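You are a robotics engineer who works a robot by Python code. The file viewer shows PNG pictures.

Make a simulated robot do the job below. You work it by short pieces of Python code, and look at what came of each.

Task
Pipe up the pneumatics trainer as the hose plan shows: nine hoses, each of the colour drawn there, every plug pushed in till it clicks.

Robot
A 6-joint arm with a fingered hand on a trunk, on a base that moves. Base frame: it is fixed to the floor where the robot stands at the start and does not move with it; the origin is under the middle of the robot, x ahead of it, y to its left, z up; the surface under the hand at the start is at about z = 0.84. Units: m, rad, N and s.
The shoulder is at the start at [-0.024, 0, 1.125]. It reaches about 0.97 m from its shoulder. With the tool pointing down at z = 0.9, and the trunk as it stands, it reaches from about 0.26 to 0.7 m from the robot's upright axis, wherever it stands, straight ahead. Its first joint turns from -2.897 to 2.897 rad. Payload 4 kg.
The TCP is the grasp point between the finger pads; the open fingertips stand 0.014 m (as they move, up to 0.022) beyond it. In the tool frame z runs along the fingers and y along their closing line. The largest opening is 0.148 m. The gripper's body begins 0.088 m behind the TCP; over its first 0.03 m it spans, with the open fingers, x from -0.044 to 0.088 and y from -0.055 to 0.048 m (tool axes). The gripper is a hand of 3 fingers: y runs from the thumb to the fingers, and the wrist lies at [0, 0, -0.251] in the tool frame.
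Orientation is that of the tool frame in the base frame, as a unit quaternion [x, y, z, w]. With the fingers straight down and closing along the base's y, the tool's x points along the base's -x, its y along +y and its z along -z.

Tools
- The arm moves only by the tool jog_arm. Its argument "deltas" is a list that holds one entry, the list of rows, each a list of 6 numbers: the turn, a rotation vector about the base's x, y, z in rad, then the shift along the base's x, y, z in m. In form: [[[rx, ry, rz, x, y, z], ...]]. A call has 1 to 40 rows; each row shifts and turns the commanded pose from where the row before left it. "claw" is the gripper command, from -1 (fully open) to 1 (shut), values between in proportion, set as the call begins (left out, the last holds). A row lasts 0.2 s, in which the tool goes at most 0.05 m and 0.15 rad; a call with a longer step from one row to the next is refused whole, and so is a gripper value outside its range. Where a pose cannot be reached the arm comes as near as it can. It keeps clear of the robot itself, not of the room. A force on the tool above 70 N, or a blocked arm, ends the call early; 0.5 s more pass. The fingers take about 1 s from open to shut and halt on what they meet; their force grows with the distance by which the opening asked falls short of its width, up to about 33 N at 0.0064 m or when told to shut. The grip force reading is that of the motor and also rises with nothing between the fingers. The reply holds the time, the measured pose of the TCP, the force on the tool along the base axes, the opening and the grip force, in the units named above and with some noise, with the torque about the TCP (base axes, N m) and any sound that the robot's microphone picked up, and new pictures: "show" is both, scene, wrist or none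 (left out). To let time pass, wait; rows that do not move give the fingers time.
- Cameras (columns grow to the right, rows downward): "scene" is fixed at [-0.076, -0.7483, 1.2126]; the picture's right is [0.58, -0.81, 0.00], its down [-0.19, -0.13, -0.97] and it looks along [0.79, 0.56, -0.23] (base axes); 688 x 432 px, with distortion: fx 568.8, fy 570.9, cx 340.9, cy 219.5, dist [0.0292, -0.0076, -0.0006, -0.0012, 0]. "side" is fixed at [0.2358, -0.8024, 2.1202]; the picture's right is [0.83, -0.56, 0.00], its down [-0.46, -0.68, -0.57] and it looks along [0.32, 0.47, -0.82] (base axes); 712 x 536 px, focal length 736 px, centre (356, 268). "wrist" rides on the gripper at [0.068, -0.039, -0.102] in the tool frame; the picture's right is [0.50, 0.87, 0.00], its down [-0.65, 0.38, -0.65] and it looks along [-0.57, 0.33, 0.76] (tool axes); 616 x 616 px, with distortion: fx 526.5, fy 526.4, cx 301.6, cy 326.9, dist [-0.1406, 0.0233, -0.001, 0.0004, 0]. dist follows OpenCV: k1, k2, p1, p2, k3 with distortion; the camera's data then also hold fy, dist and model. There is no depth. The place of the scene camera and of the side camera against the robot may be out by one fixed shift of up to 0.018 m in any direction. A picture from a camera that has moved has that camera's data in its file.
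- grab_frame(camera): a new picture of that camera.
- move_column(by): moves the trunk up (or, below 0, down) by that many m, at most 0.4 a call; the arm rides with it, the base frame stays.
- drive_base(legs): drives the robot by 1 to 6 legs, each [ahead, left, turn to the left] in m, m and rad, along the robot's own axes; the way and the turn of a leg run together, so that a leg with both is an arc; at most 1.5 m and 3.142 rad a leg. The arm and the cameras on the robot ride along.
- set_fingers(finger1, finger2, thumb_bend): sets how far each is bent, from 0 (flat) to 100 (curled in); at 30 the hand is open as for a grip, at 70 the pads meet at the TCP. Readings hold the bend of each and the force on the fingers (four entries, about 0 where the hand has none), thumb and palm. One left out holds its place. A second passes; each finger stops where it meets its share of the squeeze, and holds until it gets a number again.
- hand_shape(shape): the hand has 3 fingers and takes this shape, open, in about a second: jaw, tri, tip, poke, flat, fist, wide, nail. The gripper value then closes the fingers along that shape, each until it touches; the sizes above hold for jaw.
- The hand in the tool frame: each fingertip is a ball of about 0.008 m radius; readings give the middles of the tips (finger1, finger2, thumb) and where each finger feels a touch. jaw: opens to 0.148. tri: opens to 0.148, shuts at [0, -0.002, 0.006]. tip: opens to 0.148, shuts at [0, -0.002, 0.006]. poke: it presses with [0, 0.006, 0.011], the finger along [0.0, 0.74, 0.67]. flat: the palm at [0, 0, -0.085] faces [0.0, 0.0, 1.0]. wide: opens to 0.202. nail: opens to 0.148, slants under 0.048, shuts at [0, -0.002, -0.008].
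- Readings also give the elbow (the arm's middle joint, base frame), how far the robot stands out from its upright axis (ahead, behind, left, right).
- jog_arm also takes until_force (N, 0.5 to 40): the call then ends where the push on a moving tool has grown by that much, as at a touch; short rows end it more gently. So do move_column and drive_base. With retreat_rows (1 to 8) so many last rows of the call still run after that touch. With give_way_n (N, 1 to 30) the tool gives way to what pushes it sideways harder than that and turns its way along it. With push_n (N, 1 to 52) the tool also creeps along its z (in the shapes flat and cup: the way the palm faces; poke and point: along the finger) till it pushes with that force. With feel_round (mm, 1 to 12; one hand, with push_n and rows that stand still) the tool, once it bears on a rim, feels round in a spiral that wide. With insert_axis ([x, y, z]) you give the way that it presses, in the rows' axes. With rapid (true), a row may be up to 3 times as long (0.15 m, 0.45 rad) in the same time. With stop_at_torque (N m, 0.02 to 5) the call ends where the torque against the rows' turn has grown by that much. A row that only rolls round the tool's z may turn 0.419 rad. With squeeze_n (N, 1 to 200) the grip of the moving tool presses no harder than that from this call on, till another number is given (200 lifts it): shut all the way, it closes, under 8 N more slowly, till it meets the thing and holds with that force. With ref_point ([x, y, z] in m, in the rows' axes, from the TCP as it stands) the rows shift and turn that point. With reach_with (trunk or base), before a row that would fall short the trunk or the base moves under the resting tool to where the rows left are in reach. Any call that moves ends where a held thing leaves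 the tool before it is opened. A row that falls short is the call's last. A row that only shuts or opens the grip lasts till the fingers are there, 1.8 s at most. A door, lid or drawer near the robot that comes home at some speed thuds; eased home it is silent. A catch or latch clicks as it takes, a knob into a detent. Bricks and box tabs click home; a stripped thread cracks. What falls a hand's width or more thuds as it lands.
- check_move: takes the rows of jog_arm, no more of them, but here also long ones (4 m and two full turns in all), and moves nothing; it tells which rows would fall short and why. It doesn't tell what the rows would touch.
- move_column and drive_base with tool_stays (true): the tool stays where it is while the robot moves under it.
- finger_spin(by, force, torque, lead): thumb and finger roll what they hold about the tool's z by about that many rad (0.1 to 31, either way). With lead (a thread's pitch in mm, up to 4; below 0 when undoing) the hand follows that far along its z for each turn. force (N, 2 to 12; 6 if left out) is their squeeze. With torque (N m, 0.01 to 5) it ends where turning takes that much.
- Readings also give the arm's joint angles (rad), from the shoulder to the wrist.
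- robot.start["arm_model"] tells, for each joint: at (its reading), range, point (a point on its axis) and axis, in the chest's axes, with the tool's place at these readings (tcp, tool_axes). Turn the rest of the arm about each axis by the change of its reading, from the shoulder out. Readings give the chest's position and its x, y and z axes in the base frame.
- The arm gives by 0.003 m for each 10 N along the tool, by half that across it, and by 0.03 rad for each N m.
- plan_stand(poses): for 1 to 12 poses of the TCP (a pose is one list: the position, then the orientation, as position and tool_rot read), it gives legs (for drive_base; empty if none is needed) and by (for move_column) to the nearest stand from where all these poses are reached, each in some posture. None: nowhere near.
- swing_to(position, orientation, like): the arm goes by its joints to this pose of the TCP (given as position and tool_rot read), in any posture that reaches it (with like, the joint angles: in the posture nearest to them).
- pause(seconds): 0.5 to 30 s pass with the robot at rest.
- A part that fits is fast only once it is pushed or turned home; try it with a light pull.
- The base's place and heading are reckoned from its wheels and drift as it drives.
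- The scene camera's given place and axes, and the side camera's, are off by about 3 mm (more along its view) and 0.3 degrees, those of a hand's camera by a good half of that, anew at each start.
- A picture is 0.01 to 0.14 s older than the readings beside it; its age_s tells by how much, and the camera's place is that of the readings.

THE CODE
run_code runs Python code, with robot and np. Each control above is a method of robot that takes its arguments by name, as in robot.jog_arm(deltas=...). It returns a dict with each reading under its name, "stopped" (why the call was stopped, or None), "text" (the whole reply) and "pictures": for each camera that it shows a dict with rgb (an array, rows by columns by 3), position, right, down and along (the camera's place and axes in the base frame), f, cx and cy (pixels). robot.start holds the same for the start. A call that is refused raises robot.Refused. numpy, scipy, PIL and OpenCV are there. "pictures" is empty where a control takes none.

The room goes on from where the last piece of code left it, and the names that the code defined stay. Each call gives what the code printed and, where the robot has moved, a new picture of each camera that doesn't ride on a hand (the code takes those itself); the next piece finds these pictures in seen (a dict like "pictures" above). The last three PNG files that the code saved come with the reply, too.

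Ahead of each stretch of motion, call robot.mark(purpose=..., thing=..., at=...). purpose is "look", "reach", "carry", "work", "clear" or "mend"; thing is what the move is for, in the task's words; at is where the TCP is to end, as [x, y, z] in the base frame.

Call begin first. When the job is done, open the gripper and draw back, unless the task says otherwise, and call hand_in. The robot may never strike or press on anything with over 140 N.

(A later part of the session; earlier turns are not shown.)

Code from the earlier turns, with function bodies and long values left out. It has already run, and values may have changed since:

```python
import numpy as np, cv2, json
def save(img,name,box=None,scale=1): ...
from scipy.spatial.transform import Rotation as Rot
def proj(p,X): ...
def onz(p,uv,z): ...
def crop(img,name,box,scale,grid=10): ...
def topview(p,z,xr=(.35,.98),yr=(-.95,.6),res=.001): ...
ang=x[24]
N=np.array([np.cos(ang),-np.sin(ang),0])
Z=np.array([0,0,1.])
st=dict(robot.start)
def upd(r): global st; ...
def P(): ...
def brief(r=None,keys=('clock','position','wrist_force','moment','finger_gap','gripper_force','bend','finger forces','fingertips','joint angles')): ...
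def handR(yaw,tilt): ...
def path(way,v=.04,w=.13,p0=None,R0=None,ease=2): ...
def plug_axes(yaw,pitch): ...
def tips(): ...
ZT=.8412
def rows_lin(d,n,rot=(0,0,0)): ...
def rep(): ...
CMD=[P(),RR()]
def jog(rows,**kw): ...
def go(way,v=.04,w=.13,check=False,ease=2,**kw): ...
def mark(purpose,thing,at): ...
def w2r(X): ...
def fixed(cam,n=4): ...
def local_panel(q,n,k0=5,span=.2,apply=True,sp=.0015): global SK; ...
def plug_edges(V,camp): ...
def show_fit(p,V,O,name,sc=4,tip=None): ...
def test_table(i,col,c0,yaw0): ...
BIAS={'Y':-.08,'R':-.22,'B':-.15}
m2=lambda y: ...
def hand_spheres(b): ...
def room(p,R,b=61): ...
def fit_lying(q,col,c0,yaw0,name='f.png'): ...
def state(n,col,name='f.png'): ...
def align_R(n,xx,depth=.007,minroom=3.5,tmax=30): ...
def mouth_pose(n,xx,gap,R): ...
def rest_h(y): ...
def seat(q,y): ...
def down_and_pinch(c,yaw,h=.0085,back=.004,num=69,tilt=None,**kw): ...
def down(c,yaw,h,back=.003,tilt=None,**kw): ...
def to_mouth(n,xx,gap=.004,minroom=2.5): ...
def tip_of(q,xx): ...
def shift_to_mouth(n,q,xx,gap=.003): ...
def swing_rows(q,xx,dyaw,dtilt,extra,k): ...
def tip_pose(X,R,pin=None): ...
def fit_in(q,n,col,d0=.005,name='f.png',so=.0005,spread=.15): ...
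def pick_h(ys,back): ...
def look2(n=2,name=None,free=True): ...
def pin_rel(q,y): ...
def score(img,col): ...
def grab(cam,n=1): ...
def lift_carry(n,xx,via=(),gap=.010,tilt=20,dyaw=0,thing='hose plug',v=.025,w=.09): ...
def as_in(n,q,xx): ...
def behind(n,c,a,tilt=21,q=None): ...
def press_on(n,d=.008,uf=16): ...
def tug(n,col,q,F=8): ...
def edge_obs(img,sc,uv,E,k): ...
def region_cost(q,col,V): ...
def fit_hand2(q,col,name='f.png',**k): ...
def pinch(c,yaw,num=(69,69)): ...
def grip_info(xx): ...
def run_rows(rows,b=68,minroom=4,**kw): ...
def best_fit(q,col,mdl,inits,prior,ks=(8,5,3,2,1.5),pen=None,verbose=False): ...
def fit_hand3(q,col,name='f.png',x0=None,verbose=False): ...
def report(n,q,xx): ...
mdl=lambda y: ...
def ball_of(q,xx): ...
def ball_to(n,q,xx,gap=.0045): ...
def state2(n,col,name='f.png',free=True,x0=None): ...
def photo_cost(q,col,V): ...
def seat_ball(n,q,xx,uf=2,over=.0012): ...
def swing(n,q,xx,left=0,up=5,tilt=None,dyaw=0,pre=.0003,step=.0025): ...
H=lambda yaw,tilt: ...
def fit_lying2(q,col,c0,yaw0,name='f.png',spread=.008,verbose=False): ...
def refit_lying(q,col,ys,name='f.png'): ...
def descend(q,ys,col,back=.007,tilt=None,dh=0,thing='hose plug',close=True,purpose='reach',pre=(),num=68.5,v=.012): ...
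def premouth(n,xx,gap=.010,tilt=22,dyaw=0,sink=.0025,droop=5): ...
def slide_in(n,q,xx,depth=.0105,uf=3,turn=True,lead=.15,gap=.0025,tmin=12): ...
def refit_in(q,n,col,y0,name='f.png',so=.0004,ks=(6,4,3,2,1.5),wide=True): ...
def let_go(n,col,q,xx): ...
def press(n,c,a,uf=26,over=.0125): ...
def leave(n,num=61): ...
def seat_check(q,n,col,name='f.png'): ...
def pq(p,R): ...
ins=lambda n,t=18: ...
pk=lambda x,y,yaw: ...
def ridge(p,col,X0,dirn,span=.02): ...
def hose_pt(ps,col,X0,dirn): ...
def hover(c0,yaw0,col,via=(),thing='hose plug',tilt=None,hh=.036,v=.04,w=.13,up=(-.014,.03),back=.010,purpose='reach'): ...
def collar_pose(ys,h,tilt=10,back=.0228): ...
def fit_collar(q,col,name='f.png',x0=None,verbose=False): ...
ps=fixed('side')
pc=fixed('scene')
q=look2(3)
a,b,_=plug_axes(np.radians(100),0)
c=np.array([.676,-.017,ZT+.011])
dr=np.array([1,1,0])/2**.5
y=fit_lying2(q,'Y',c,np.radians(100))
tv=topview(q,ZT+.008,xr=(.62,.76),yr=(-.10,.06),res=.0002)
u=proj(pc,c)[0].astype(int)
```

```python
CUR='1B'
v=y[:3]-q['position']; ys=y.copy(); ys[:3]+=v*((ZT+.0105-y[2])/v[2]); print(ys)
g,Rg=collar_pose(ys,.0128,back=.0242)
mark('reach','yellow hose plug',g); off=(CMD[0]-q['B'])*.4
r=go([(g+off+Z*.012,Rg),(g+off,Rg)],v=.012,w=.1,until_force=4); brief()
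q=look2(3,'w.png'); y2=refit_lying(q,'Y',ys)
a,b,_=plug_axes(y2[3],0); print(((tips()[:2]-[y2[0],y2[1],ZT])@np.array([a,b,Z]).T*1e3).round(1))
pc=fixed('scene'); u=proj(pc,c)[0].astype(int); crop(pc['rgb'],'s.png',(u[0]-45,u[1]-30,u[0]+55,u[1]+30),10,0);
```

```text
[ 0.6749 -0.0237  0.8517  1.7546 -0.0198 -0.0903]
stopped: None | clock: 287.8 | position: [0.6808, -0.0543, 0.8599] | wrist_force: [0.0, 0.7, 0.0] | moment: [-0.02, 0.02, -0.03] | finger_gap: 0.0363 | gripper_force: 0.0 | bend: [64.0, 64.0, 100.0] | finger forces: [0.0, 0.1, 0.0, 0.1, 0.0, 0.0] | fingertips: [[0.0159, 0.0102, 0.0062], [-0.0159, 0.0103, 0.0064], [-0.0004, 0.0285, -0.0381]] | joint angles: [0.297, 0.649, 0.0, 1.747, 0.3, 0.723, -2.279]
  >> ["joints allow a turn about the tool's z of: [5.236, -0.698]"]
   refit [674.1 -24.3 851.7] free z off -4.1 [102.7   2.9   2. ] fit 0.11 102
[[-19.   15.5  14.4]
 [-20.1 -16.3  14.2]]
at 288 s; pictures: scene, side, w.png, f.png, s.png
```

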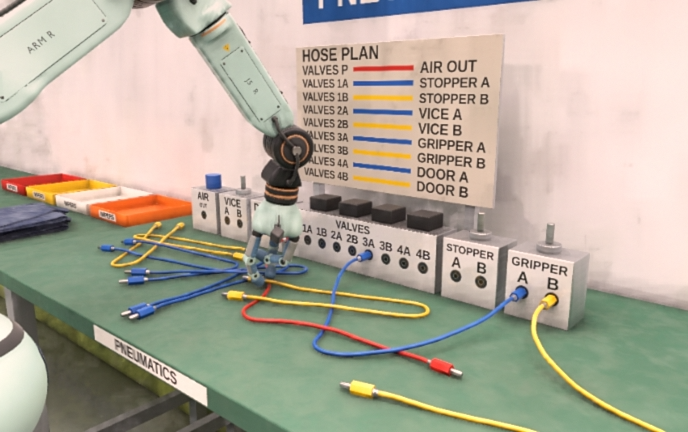

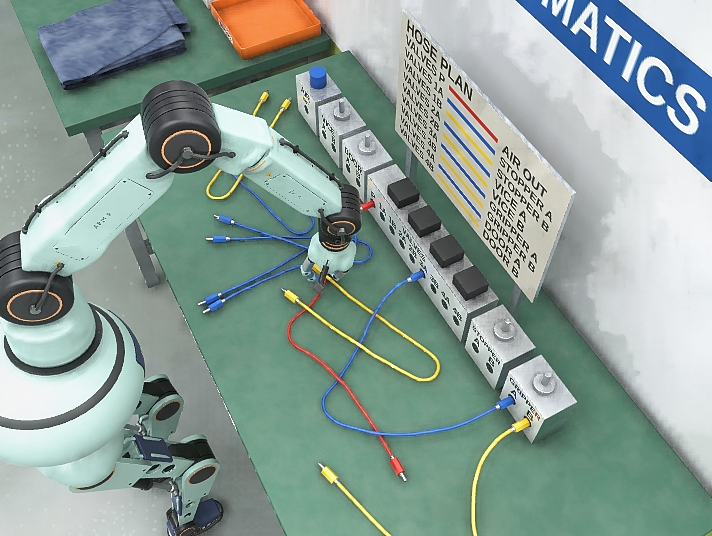

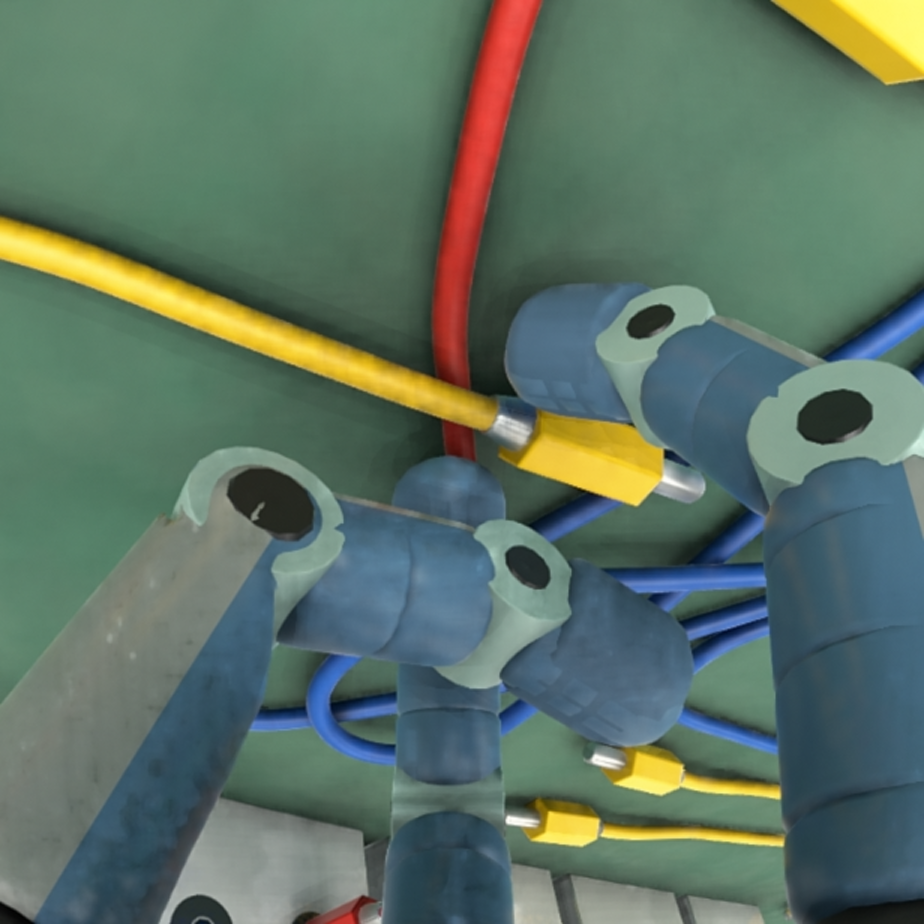

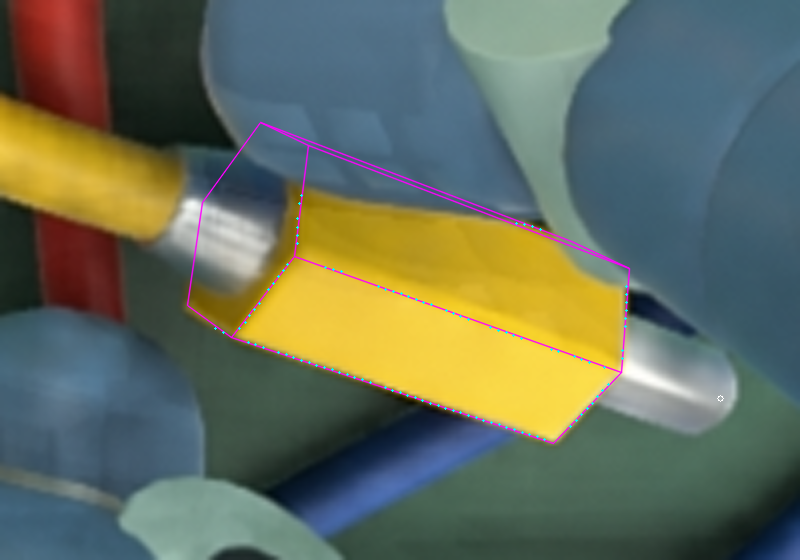

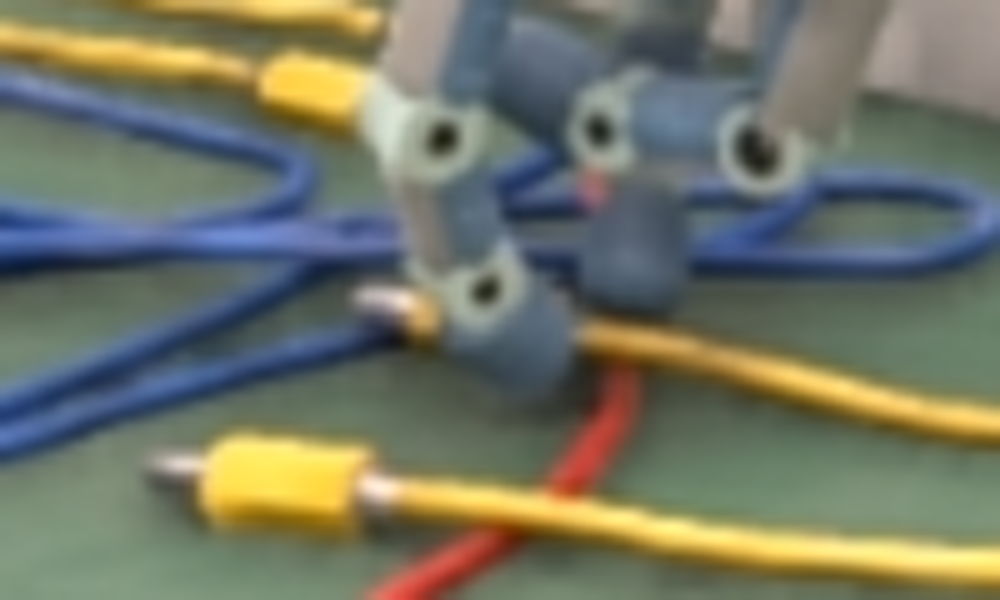

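```python
r=jog(rows_lin(-Z*.0038+a*.001,2)+[[0]*6],until_force=4); brief(keys=('clock','position','wrist_force','moment'))
upd(robot.set_fingers(finger1=71,finger2=71)); brief(keys=('clock','position','wrist_force','bend','finger forces','fingertips'))
q=look2(3,'w.png',free=False); xx=fit_collar(q,'Y'); print(((tips()[:2]-[y2[0],y2[1],ZT])@np.array([a,b,Z]).T*1e3).round(1))
```

```text
stopped: stopped in row 3: the force on the tool changed by as much as was asked; the commanded pose now lies on the row's line, as far along as the tool got | clock: 289.0 | position: [0.6825, -0.0534, 0.8585] | wrist_force: [-0.5, 0.3, 2.0] | moment: [0.1, -0.04, 0.01]
  >> ["joints allow a turn about the tool's z of: [5.236, -0.698]", "stopped in row 3: the force on the tool changed by as much as was asked; the commanded pose now lies on the row's line, as far along as the tool got"]
stopped: None | clock: 290.2 | position: [0.6834, -0.054, 0.8592] | wrist_force: [2.4, 2.7, 6.1] | bend: [70.0, 67.0, 100.0] | finger forces: [0.0, 0.1, 0.0, 0.0, 0.0, 0.0] | fingertips: [[0.0057, 0.0045, 0.0045], [-0.0109, 0.007, 0.0074], [0.0004, 0.0287, -0.04]]
  >> ['mean force: [2.49, 1.73, 5.15]']
at collar: centre [-3.2 32.3 17.6] along,side,below [28.6 -0.   4.6] yaw,pitch,roll [ 1.2 14.6 -7.4] fit 0.06 36 sd [1.4 1.  2.1 1.  1.2 0.8]
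[[-25.6   2.9  14.3]
 [-23.3 -13.8  12. ]]
at 290 s; pictures: scene, side, w.png, f.png
```

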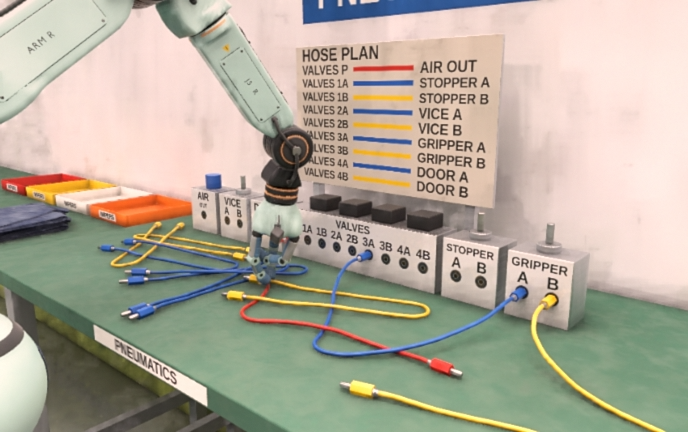

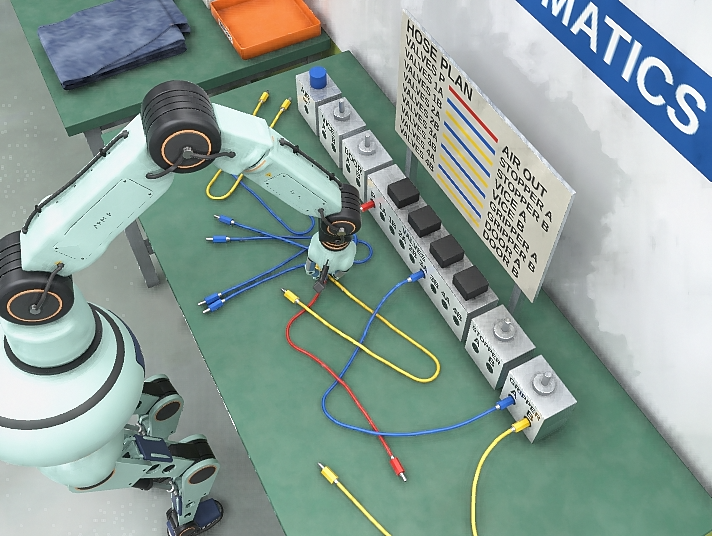

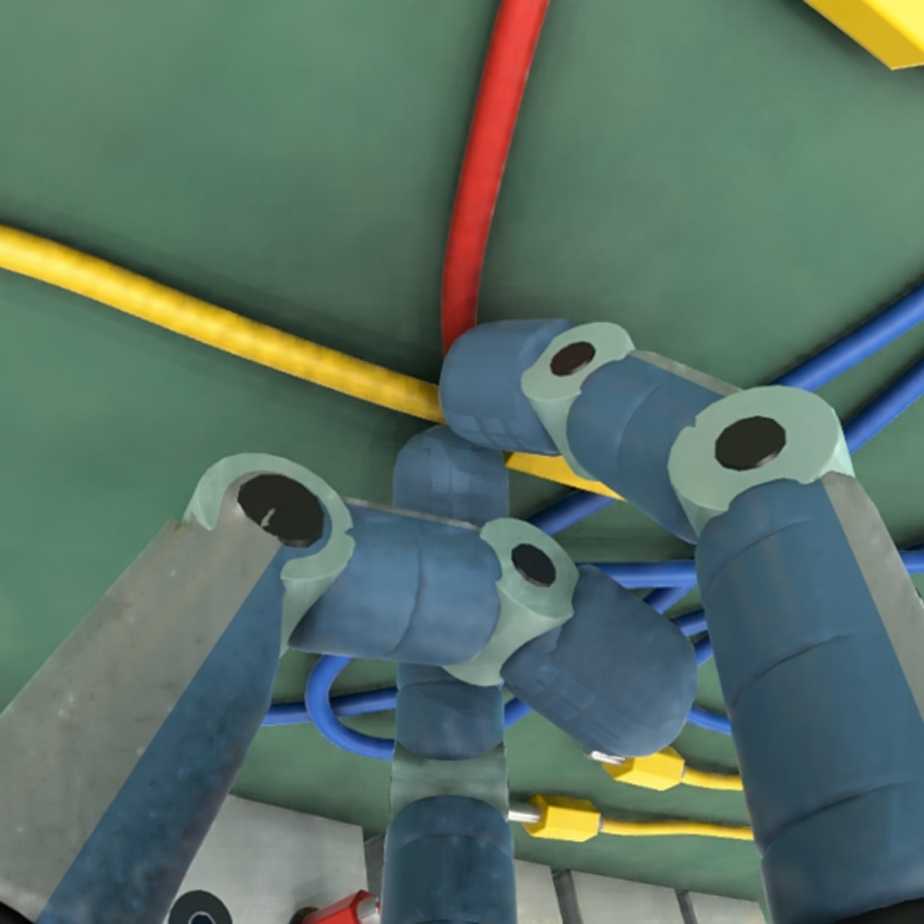

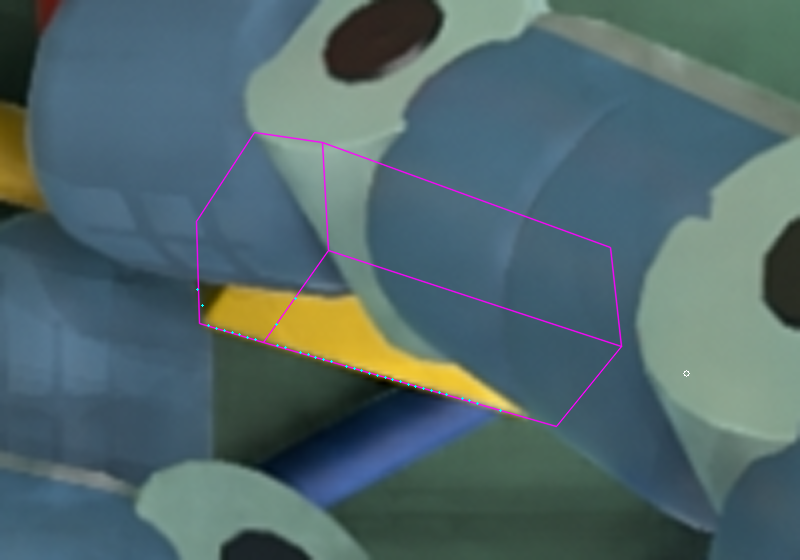

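```python
mark('carry','yellow hose plug',P()+Z*.03)
r=jog([[0,0,0,0,0,d_] for d_ in (.0015,.002,.003,.005,.008,.008)]); brief(keys=('clock','position','wrist_force','bend','finger forces','fingertips'))
q=look2(3,'w.png'); xx=fit_collar(q,'Y')
```

```text
stopped: None | clock: 291.9 | position: [0.6811, -0.0543, 0.8855] | wrist_force: [0.2, 0.7, -0.1] | bend: [70.0, 68.0, 100.0] | finger forces: [0.0, 0.1, 0.0, 0.0, 0.0, 0.0] | fingertips: [[0.0071, 0.0016, 0.0048], [-0.0094, 0.0049, 0.0067], [0.0004, 0.0284, -0.038]]
  >> ["joints allow a turn about the tool's z of: [5.236, -0.698]"]
no plug in hand
at 292 s; pictures: scene, side, w.png, f.png
```

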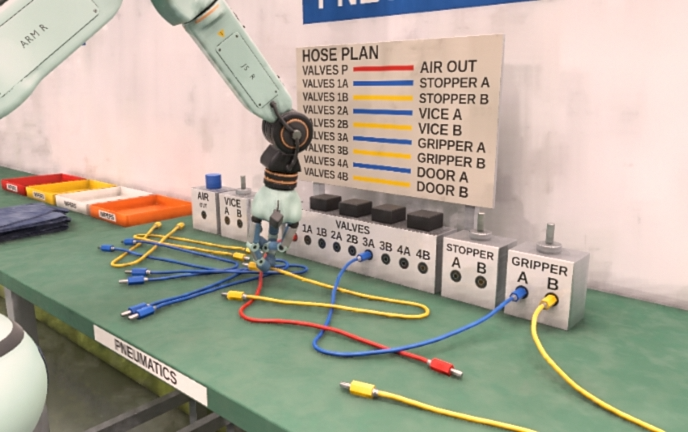

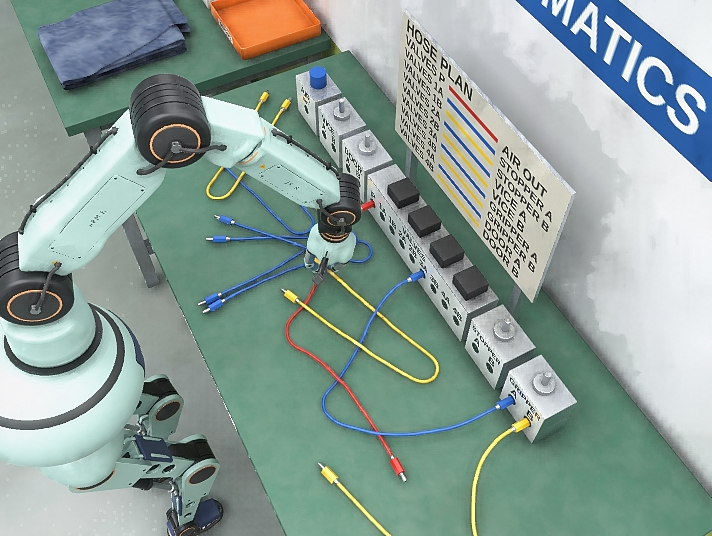

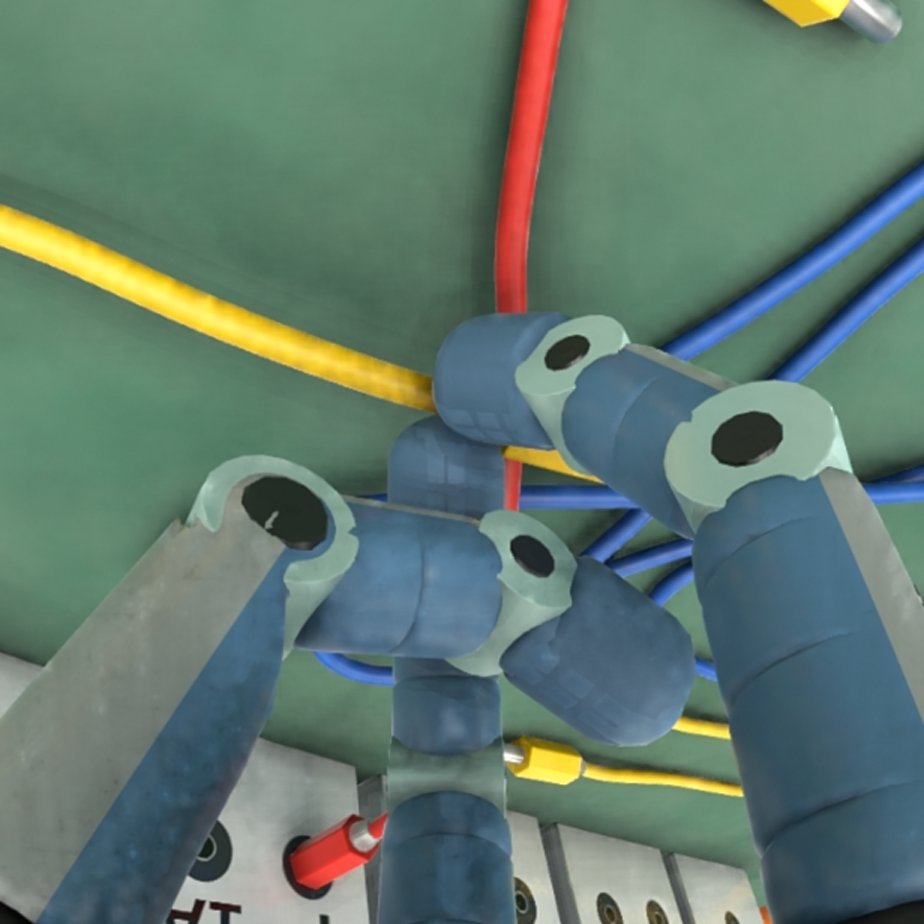

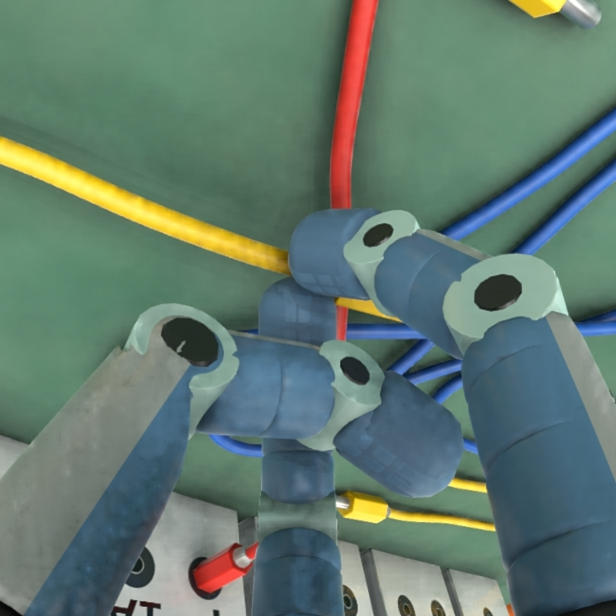

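```python
def zoom(p,X,name=None,w=40,h=28,sc=10):
    u=proj(p,X)[0].astype(int); return crop(p['rgb'],name,(max(0,u[0]-w),max(0,u[1]-h),u[0]+w,u[1]+h),sc,0)
pc=fixed('scene',8); ps=fixed('side',8); m=tips()[:2].mean(0)
save(np.vstack([zoom(pc,m),zoom(ps,m)]),'s.png')
crop(q['rgb'],'w.png',(230,200,450,360),5,10);
```

```text
at 292 s; pictures: s.png, w.png
```

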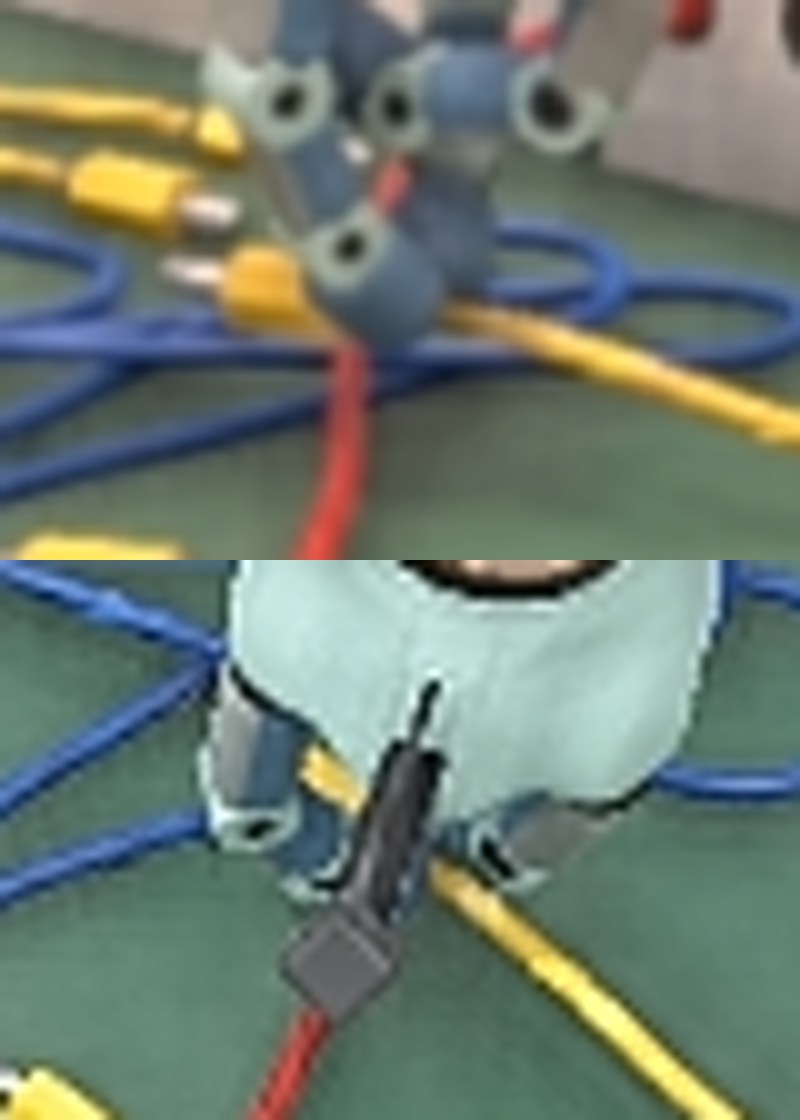

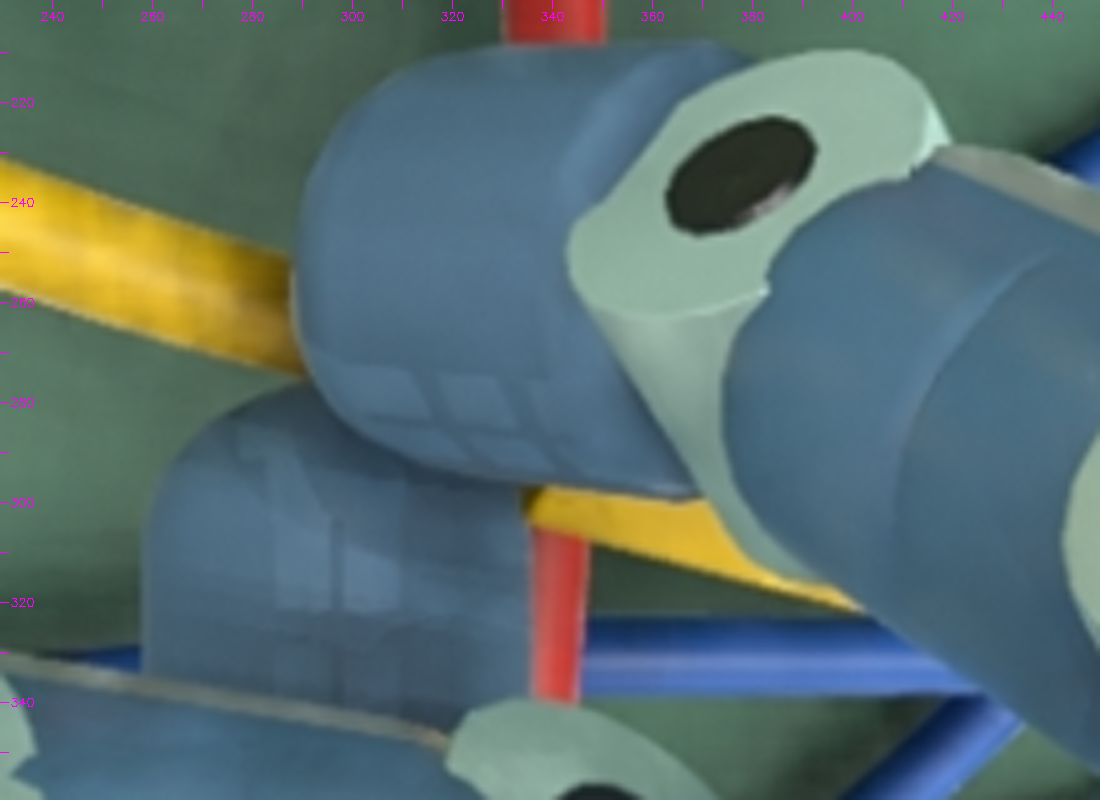

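```python
def front(n,gap,tilt=8,ahead=.058,below=0.,mid=None,dyaw=0):
    Rt=handR(-ang+np.radians(dyaw),np.radians(tilt)); mid=np.array(st['fingertips'])[:2].mean(0) if mid is None else mid
    a=plug_axes(-ang+np.radians(dyaw),0)[0]
    return SK[n]-N*gap-a*ahead+Z*below-Rt@mid,Rt
g,Rg=front('1B',.014)
mark('carry','yellow hose plug to VALVES 1B',g)
way=[(np.array([.705,-.045,.905]),H(62,10)),(np.array([.742,-.04,.902]),H(15,9)),(g,Rg)]
r=run_rows(path(way,.02,.11,p0=CMD[0],R0=CMD[1]),b=69); rep()
q=look2(3,'w.png'); local_panel(q,'1B')
pc=fixed('scene',8); ps=fixed('side',8); m=tips()[:2].mean(0)+N*.03
save(np.vstack([zoom(pc,m),zoom(ps,m)]),'s.png'); xx=fit_collar(q,'Y')
```

```text
19 rows, least room 44.7 every row is in reach
stopped: None | clock: 296.2 | wrist_force: [0.0, 0.2, -0.4] | bend: [71.0, 70.0, 100.0] | finger forces: [0.0, 0.0, 0.0, 0.1, 0.0, 0.0] | fingertips: [[0.0066, 0.002, 0.0047], [-0.0076, 0.0039, 0.0058], [0.0001, 0.0275, -0.0402]] | joint angles: [0.164, 0.658, 0.0, 1.599, 0.045, 0.614, -0.077]
  >> ["joints allow a turn about the tool's z of: [2.967, -2.793]"]
   tips rel [-72.2  -0.6  -1.8] thumb [-54.3   0.2  46.6] F(N,L,Z) [-0.   0.2 -0.4]
   seen ['1A', '2B'] panel shift (N,L,Z) [-1.9  0.3  0.1] res 0.6
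no plug in hand
at 296 s; pictures: scene, side, w.png, s.png, f.png
```

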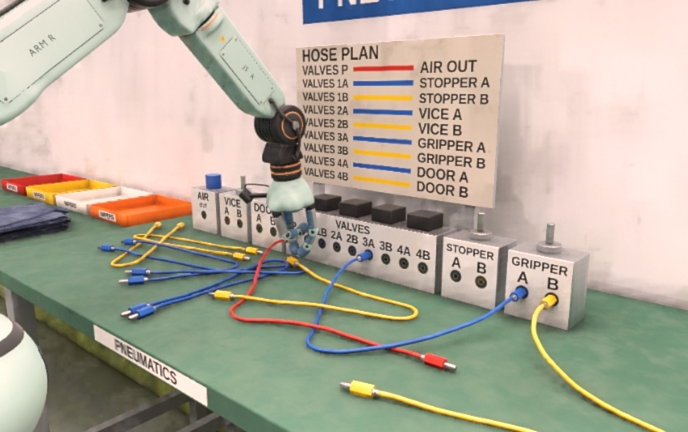

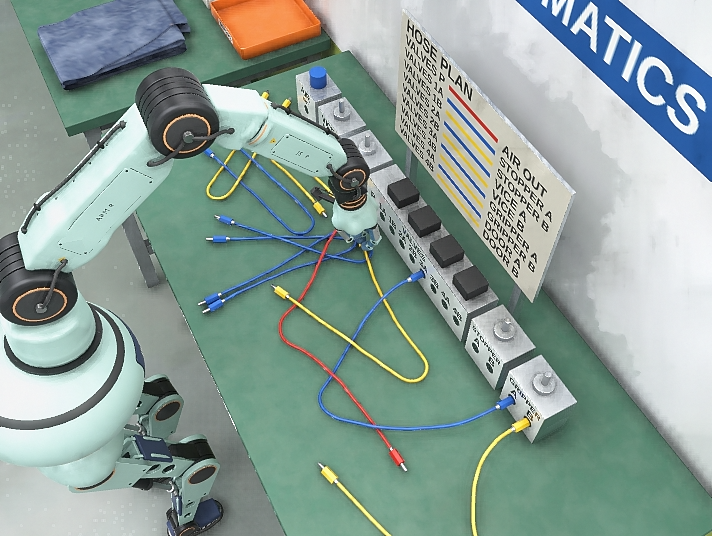

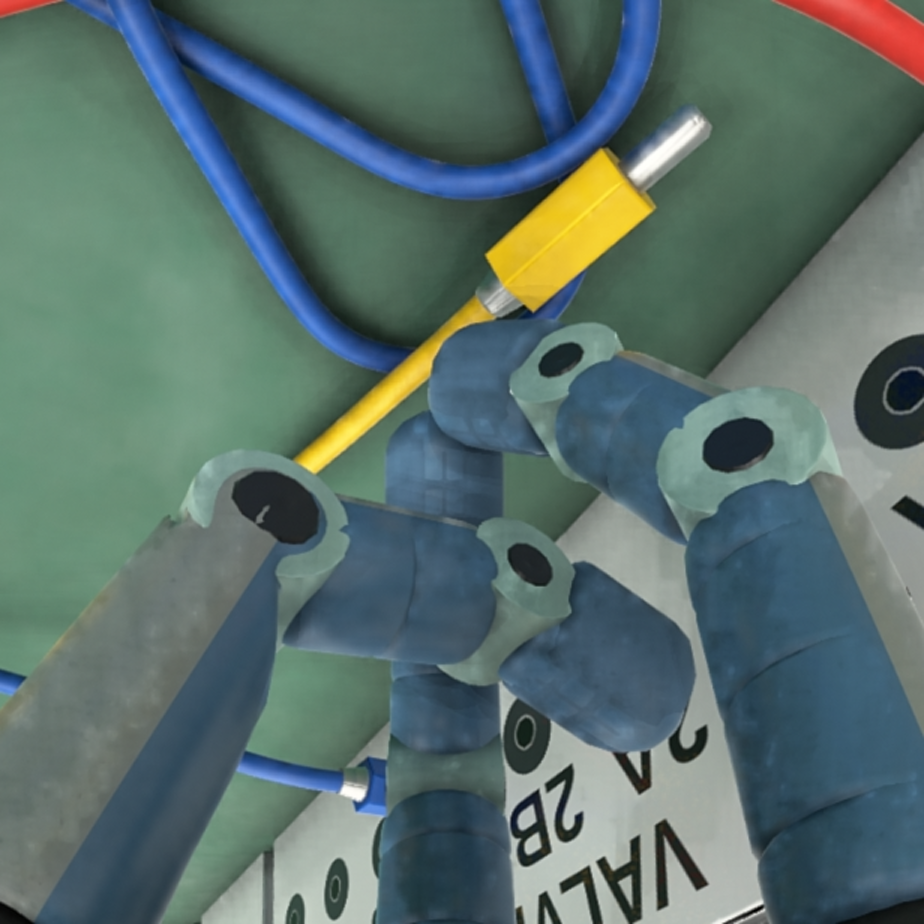

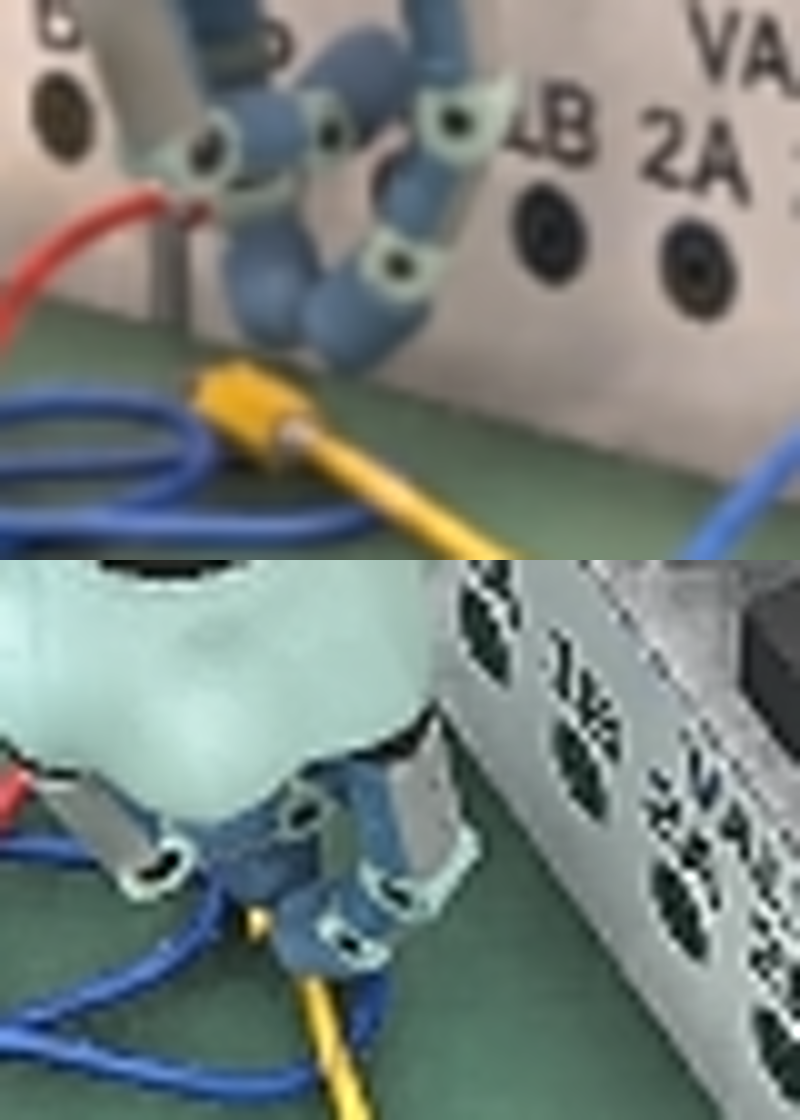

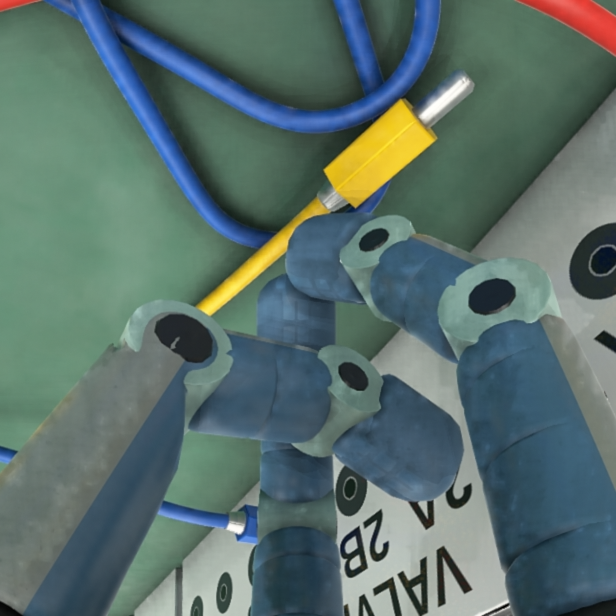

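```python
c=onz(q,[380,153],ZT+.012); c=np.ravel(c); t_=np.ravel(onz(q,[465,80],ZT+.012)); yaw=np.arctan2(*(t_-c)[[1,0]]); print(c,np.degrees(yaw))
y=fit_lying2(q,'Y',c,yaw)
a,b,_=plug_axes(y[3],0)
for s in (.035,.06,.08):
    print('yellow',s,[ (np.round(np.r_[hose_pt(pp,'Y',y[:3]-a*s,a)[0]-[0,0,ZT]]*1e3,1)) for pp in ([q,pc],[q,ps],[ps,pc])])
tv=topview(q,ZT+.006,xr=(.70,.86),yr=(-.10,.07),res=.0002); save(tv,'a.png')
save(topview(ps,ZT+0.006,xr=(0.38,0.98),yr=(-0.62,0.62),res=0.001),'b.png')
```

```text
[ 0.795  -0.0145  0.8532] 67.64037942505034
plug [ 0.7947 -0.0145  0.8536] height 12.4 yaw,pitch,roll [70.3  3.7 -1.8] fit 0.05 173 cost 925
yellow 0.035 [array([780. , -46.4,  13.7]), array([786.2, -48.6,   1.1]), array([785.4, -48.4,   9.9])]
yellow 0.06 [array([773.8, -70.8,   9.7]), array([777.5, -72.1,   3.1]), array([777.2, -72. ,   6.9])]
yellow 0.08 [array([718.2, -72. ,  44.4]), array([ 821.8, -109.2, -250.2]), array([770.4, -90.8,   4.4])]
at 296 s; pictures: f.png, a.png, b.png
```

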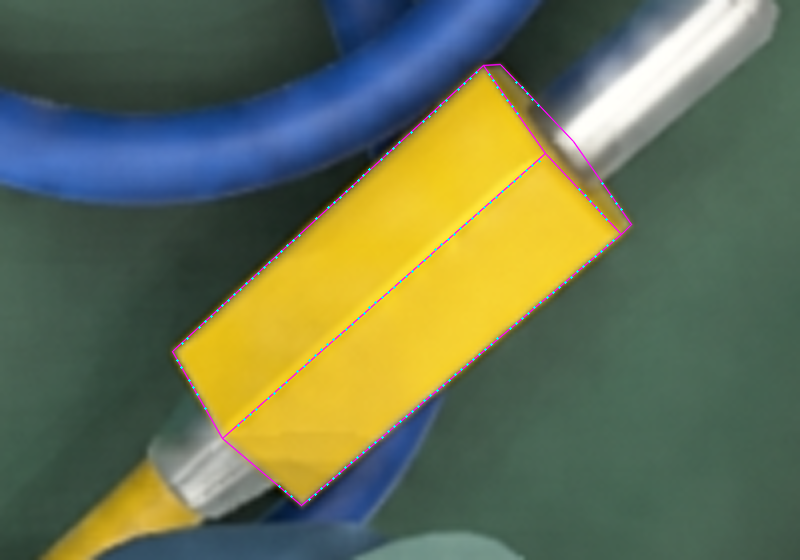

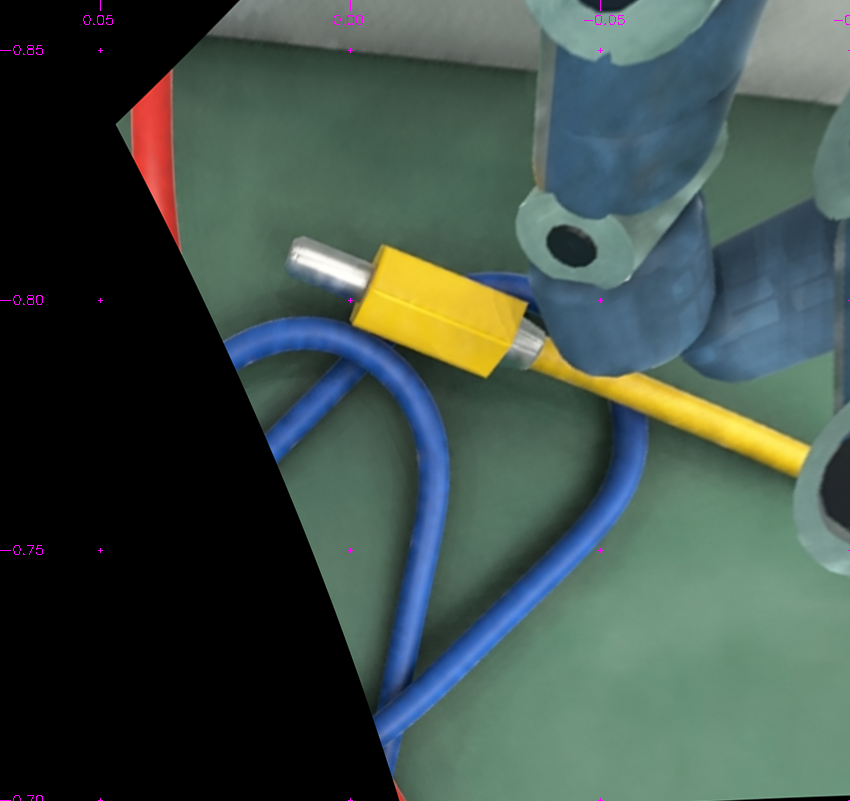

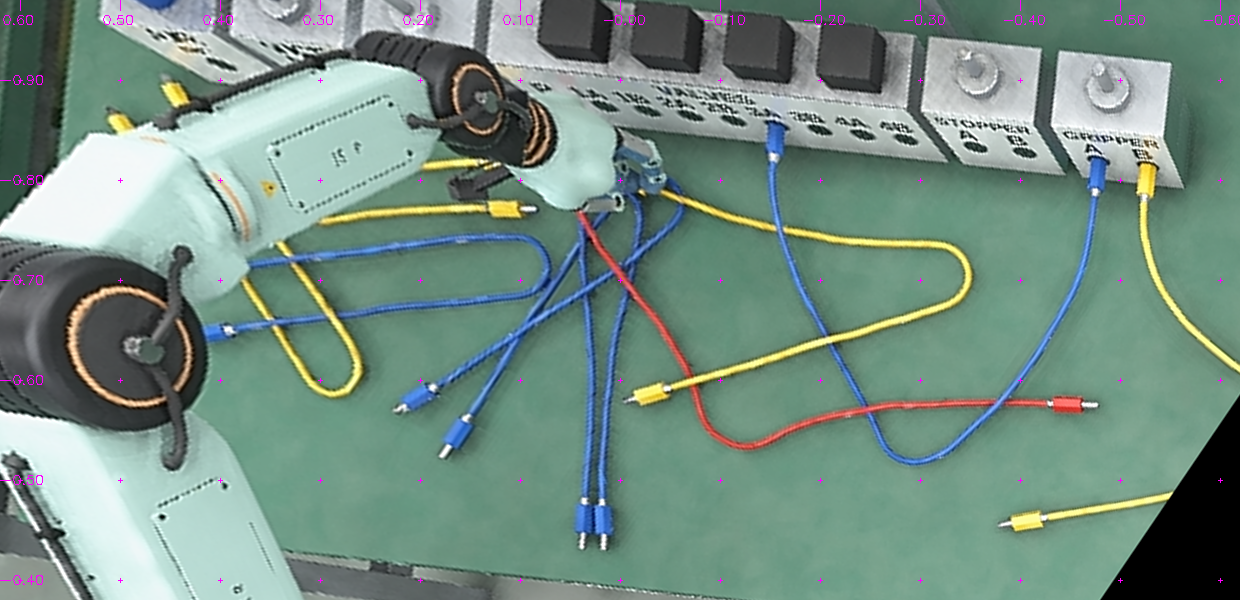

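```python
def tip_mid(b):
    r=np.interp(b,[59,61,63,66,69,70],[.0283,.0246,.0210,.0155,.010,.008]); return np.array([0,r*.5,.0062])
def HR(yaw,tilt,roll=0):
    return Rot.from_rotvec(plug_axes(np.radians(yaw),0)[0]*np.radians(roll)).as_matrix()@H(yaw,tilt)
def at_collar(ys,h,b,back=.0215,left=0,tilt=10,roll=0):
    a,b_,_=plug_axes(ys[3],0); R=HR(np.degrees(ys[3]),tilt,roll)
    return np.r_[ys[:2],ZT+h]-a*back+b_*left-R@tip_mid(b),R
def tips_in(q,ys):
    a,b_,_=plug_axes(ys[3],0); t=q['B']+np.array(st['fingertips'])[:2]@q['Rt'].T
    r=(t-[ys[0],ys[1],ZT])@np.array([a,b_,Z]).T; print('   tips (along,left,height)',(r*1e3).round(1).tolist()); return r
ys=y.copy()
g,Rg=at_collar(ys,.026,66,left=.0005,roll=-10)
mark('mend','yellow hose plug',g)
upd(robot.set_fingers(finger1=66,finger2=66))
r=run_rows(path([(g,Rg)],.02,.13,p0=CMD[0],R0=CMD[1]),b=66)
q=look2(3,'w.png'); y2=refit_lying(q,'Y',ys); tips_in(q,y2)
tv=topview(q,ZT+.003,xr=(.75,.83),yr=(-.08,.02),res=.0001); save(tv,'a.png')
```

```text
13 rows, least room 22.4 every row is in reach
stopped: None | clock: 300.7 | wrist_force: [-0.5, 0.3, 0.0] | bend: [66.0, 66.0, 100.0] | finger forces: [0.0, 0.0, 0.1, 0.0, 0.0, 0.0] | fingertips: [[0.0132, 0.0078, 0.0059], [-0.0135, 0.0082, 0.006], [-0.0003, 0.028, -0.0373]] | joint angles: [0.225, 0.686, 0.0, 1.628, 0.363, 0.525, -1.758]
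  >> ["joints allow a turn about the tool's z of: [4.712, -1.222]"]
   refit [793.3 -15.  853.6] free z off -0.7 [71.8  5.5 -1.6] fit 0.05 51
   tips (along,left,height) [[-20.4, 12.4, 23.3], [-20.6, -13.8, 28.0]]
at 301 s; pictures: scene, side, w.png, f.png, a.png
```

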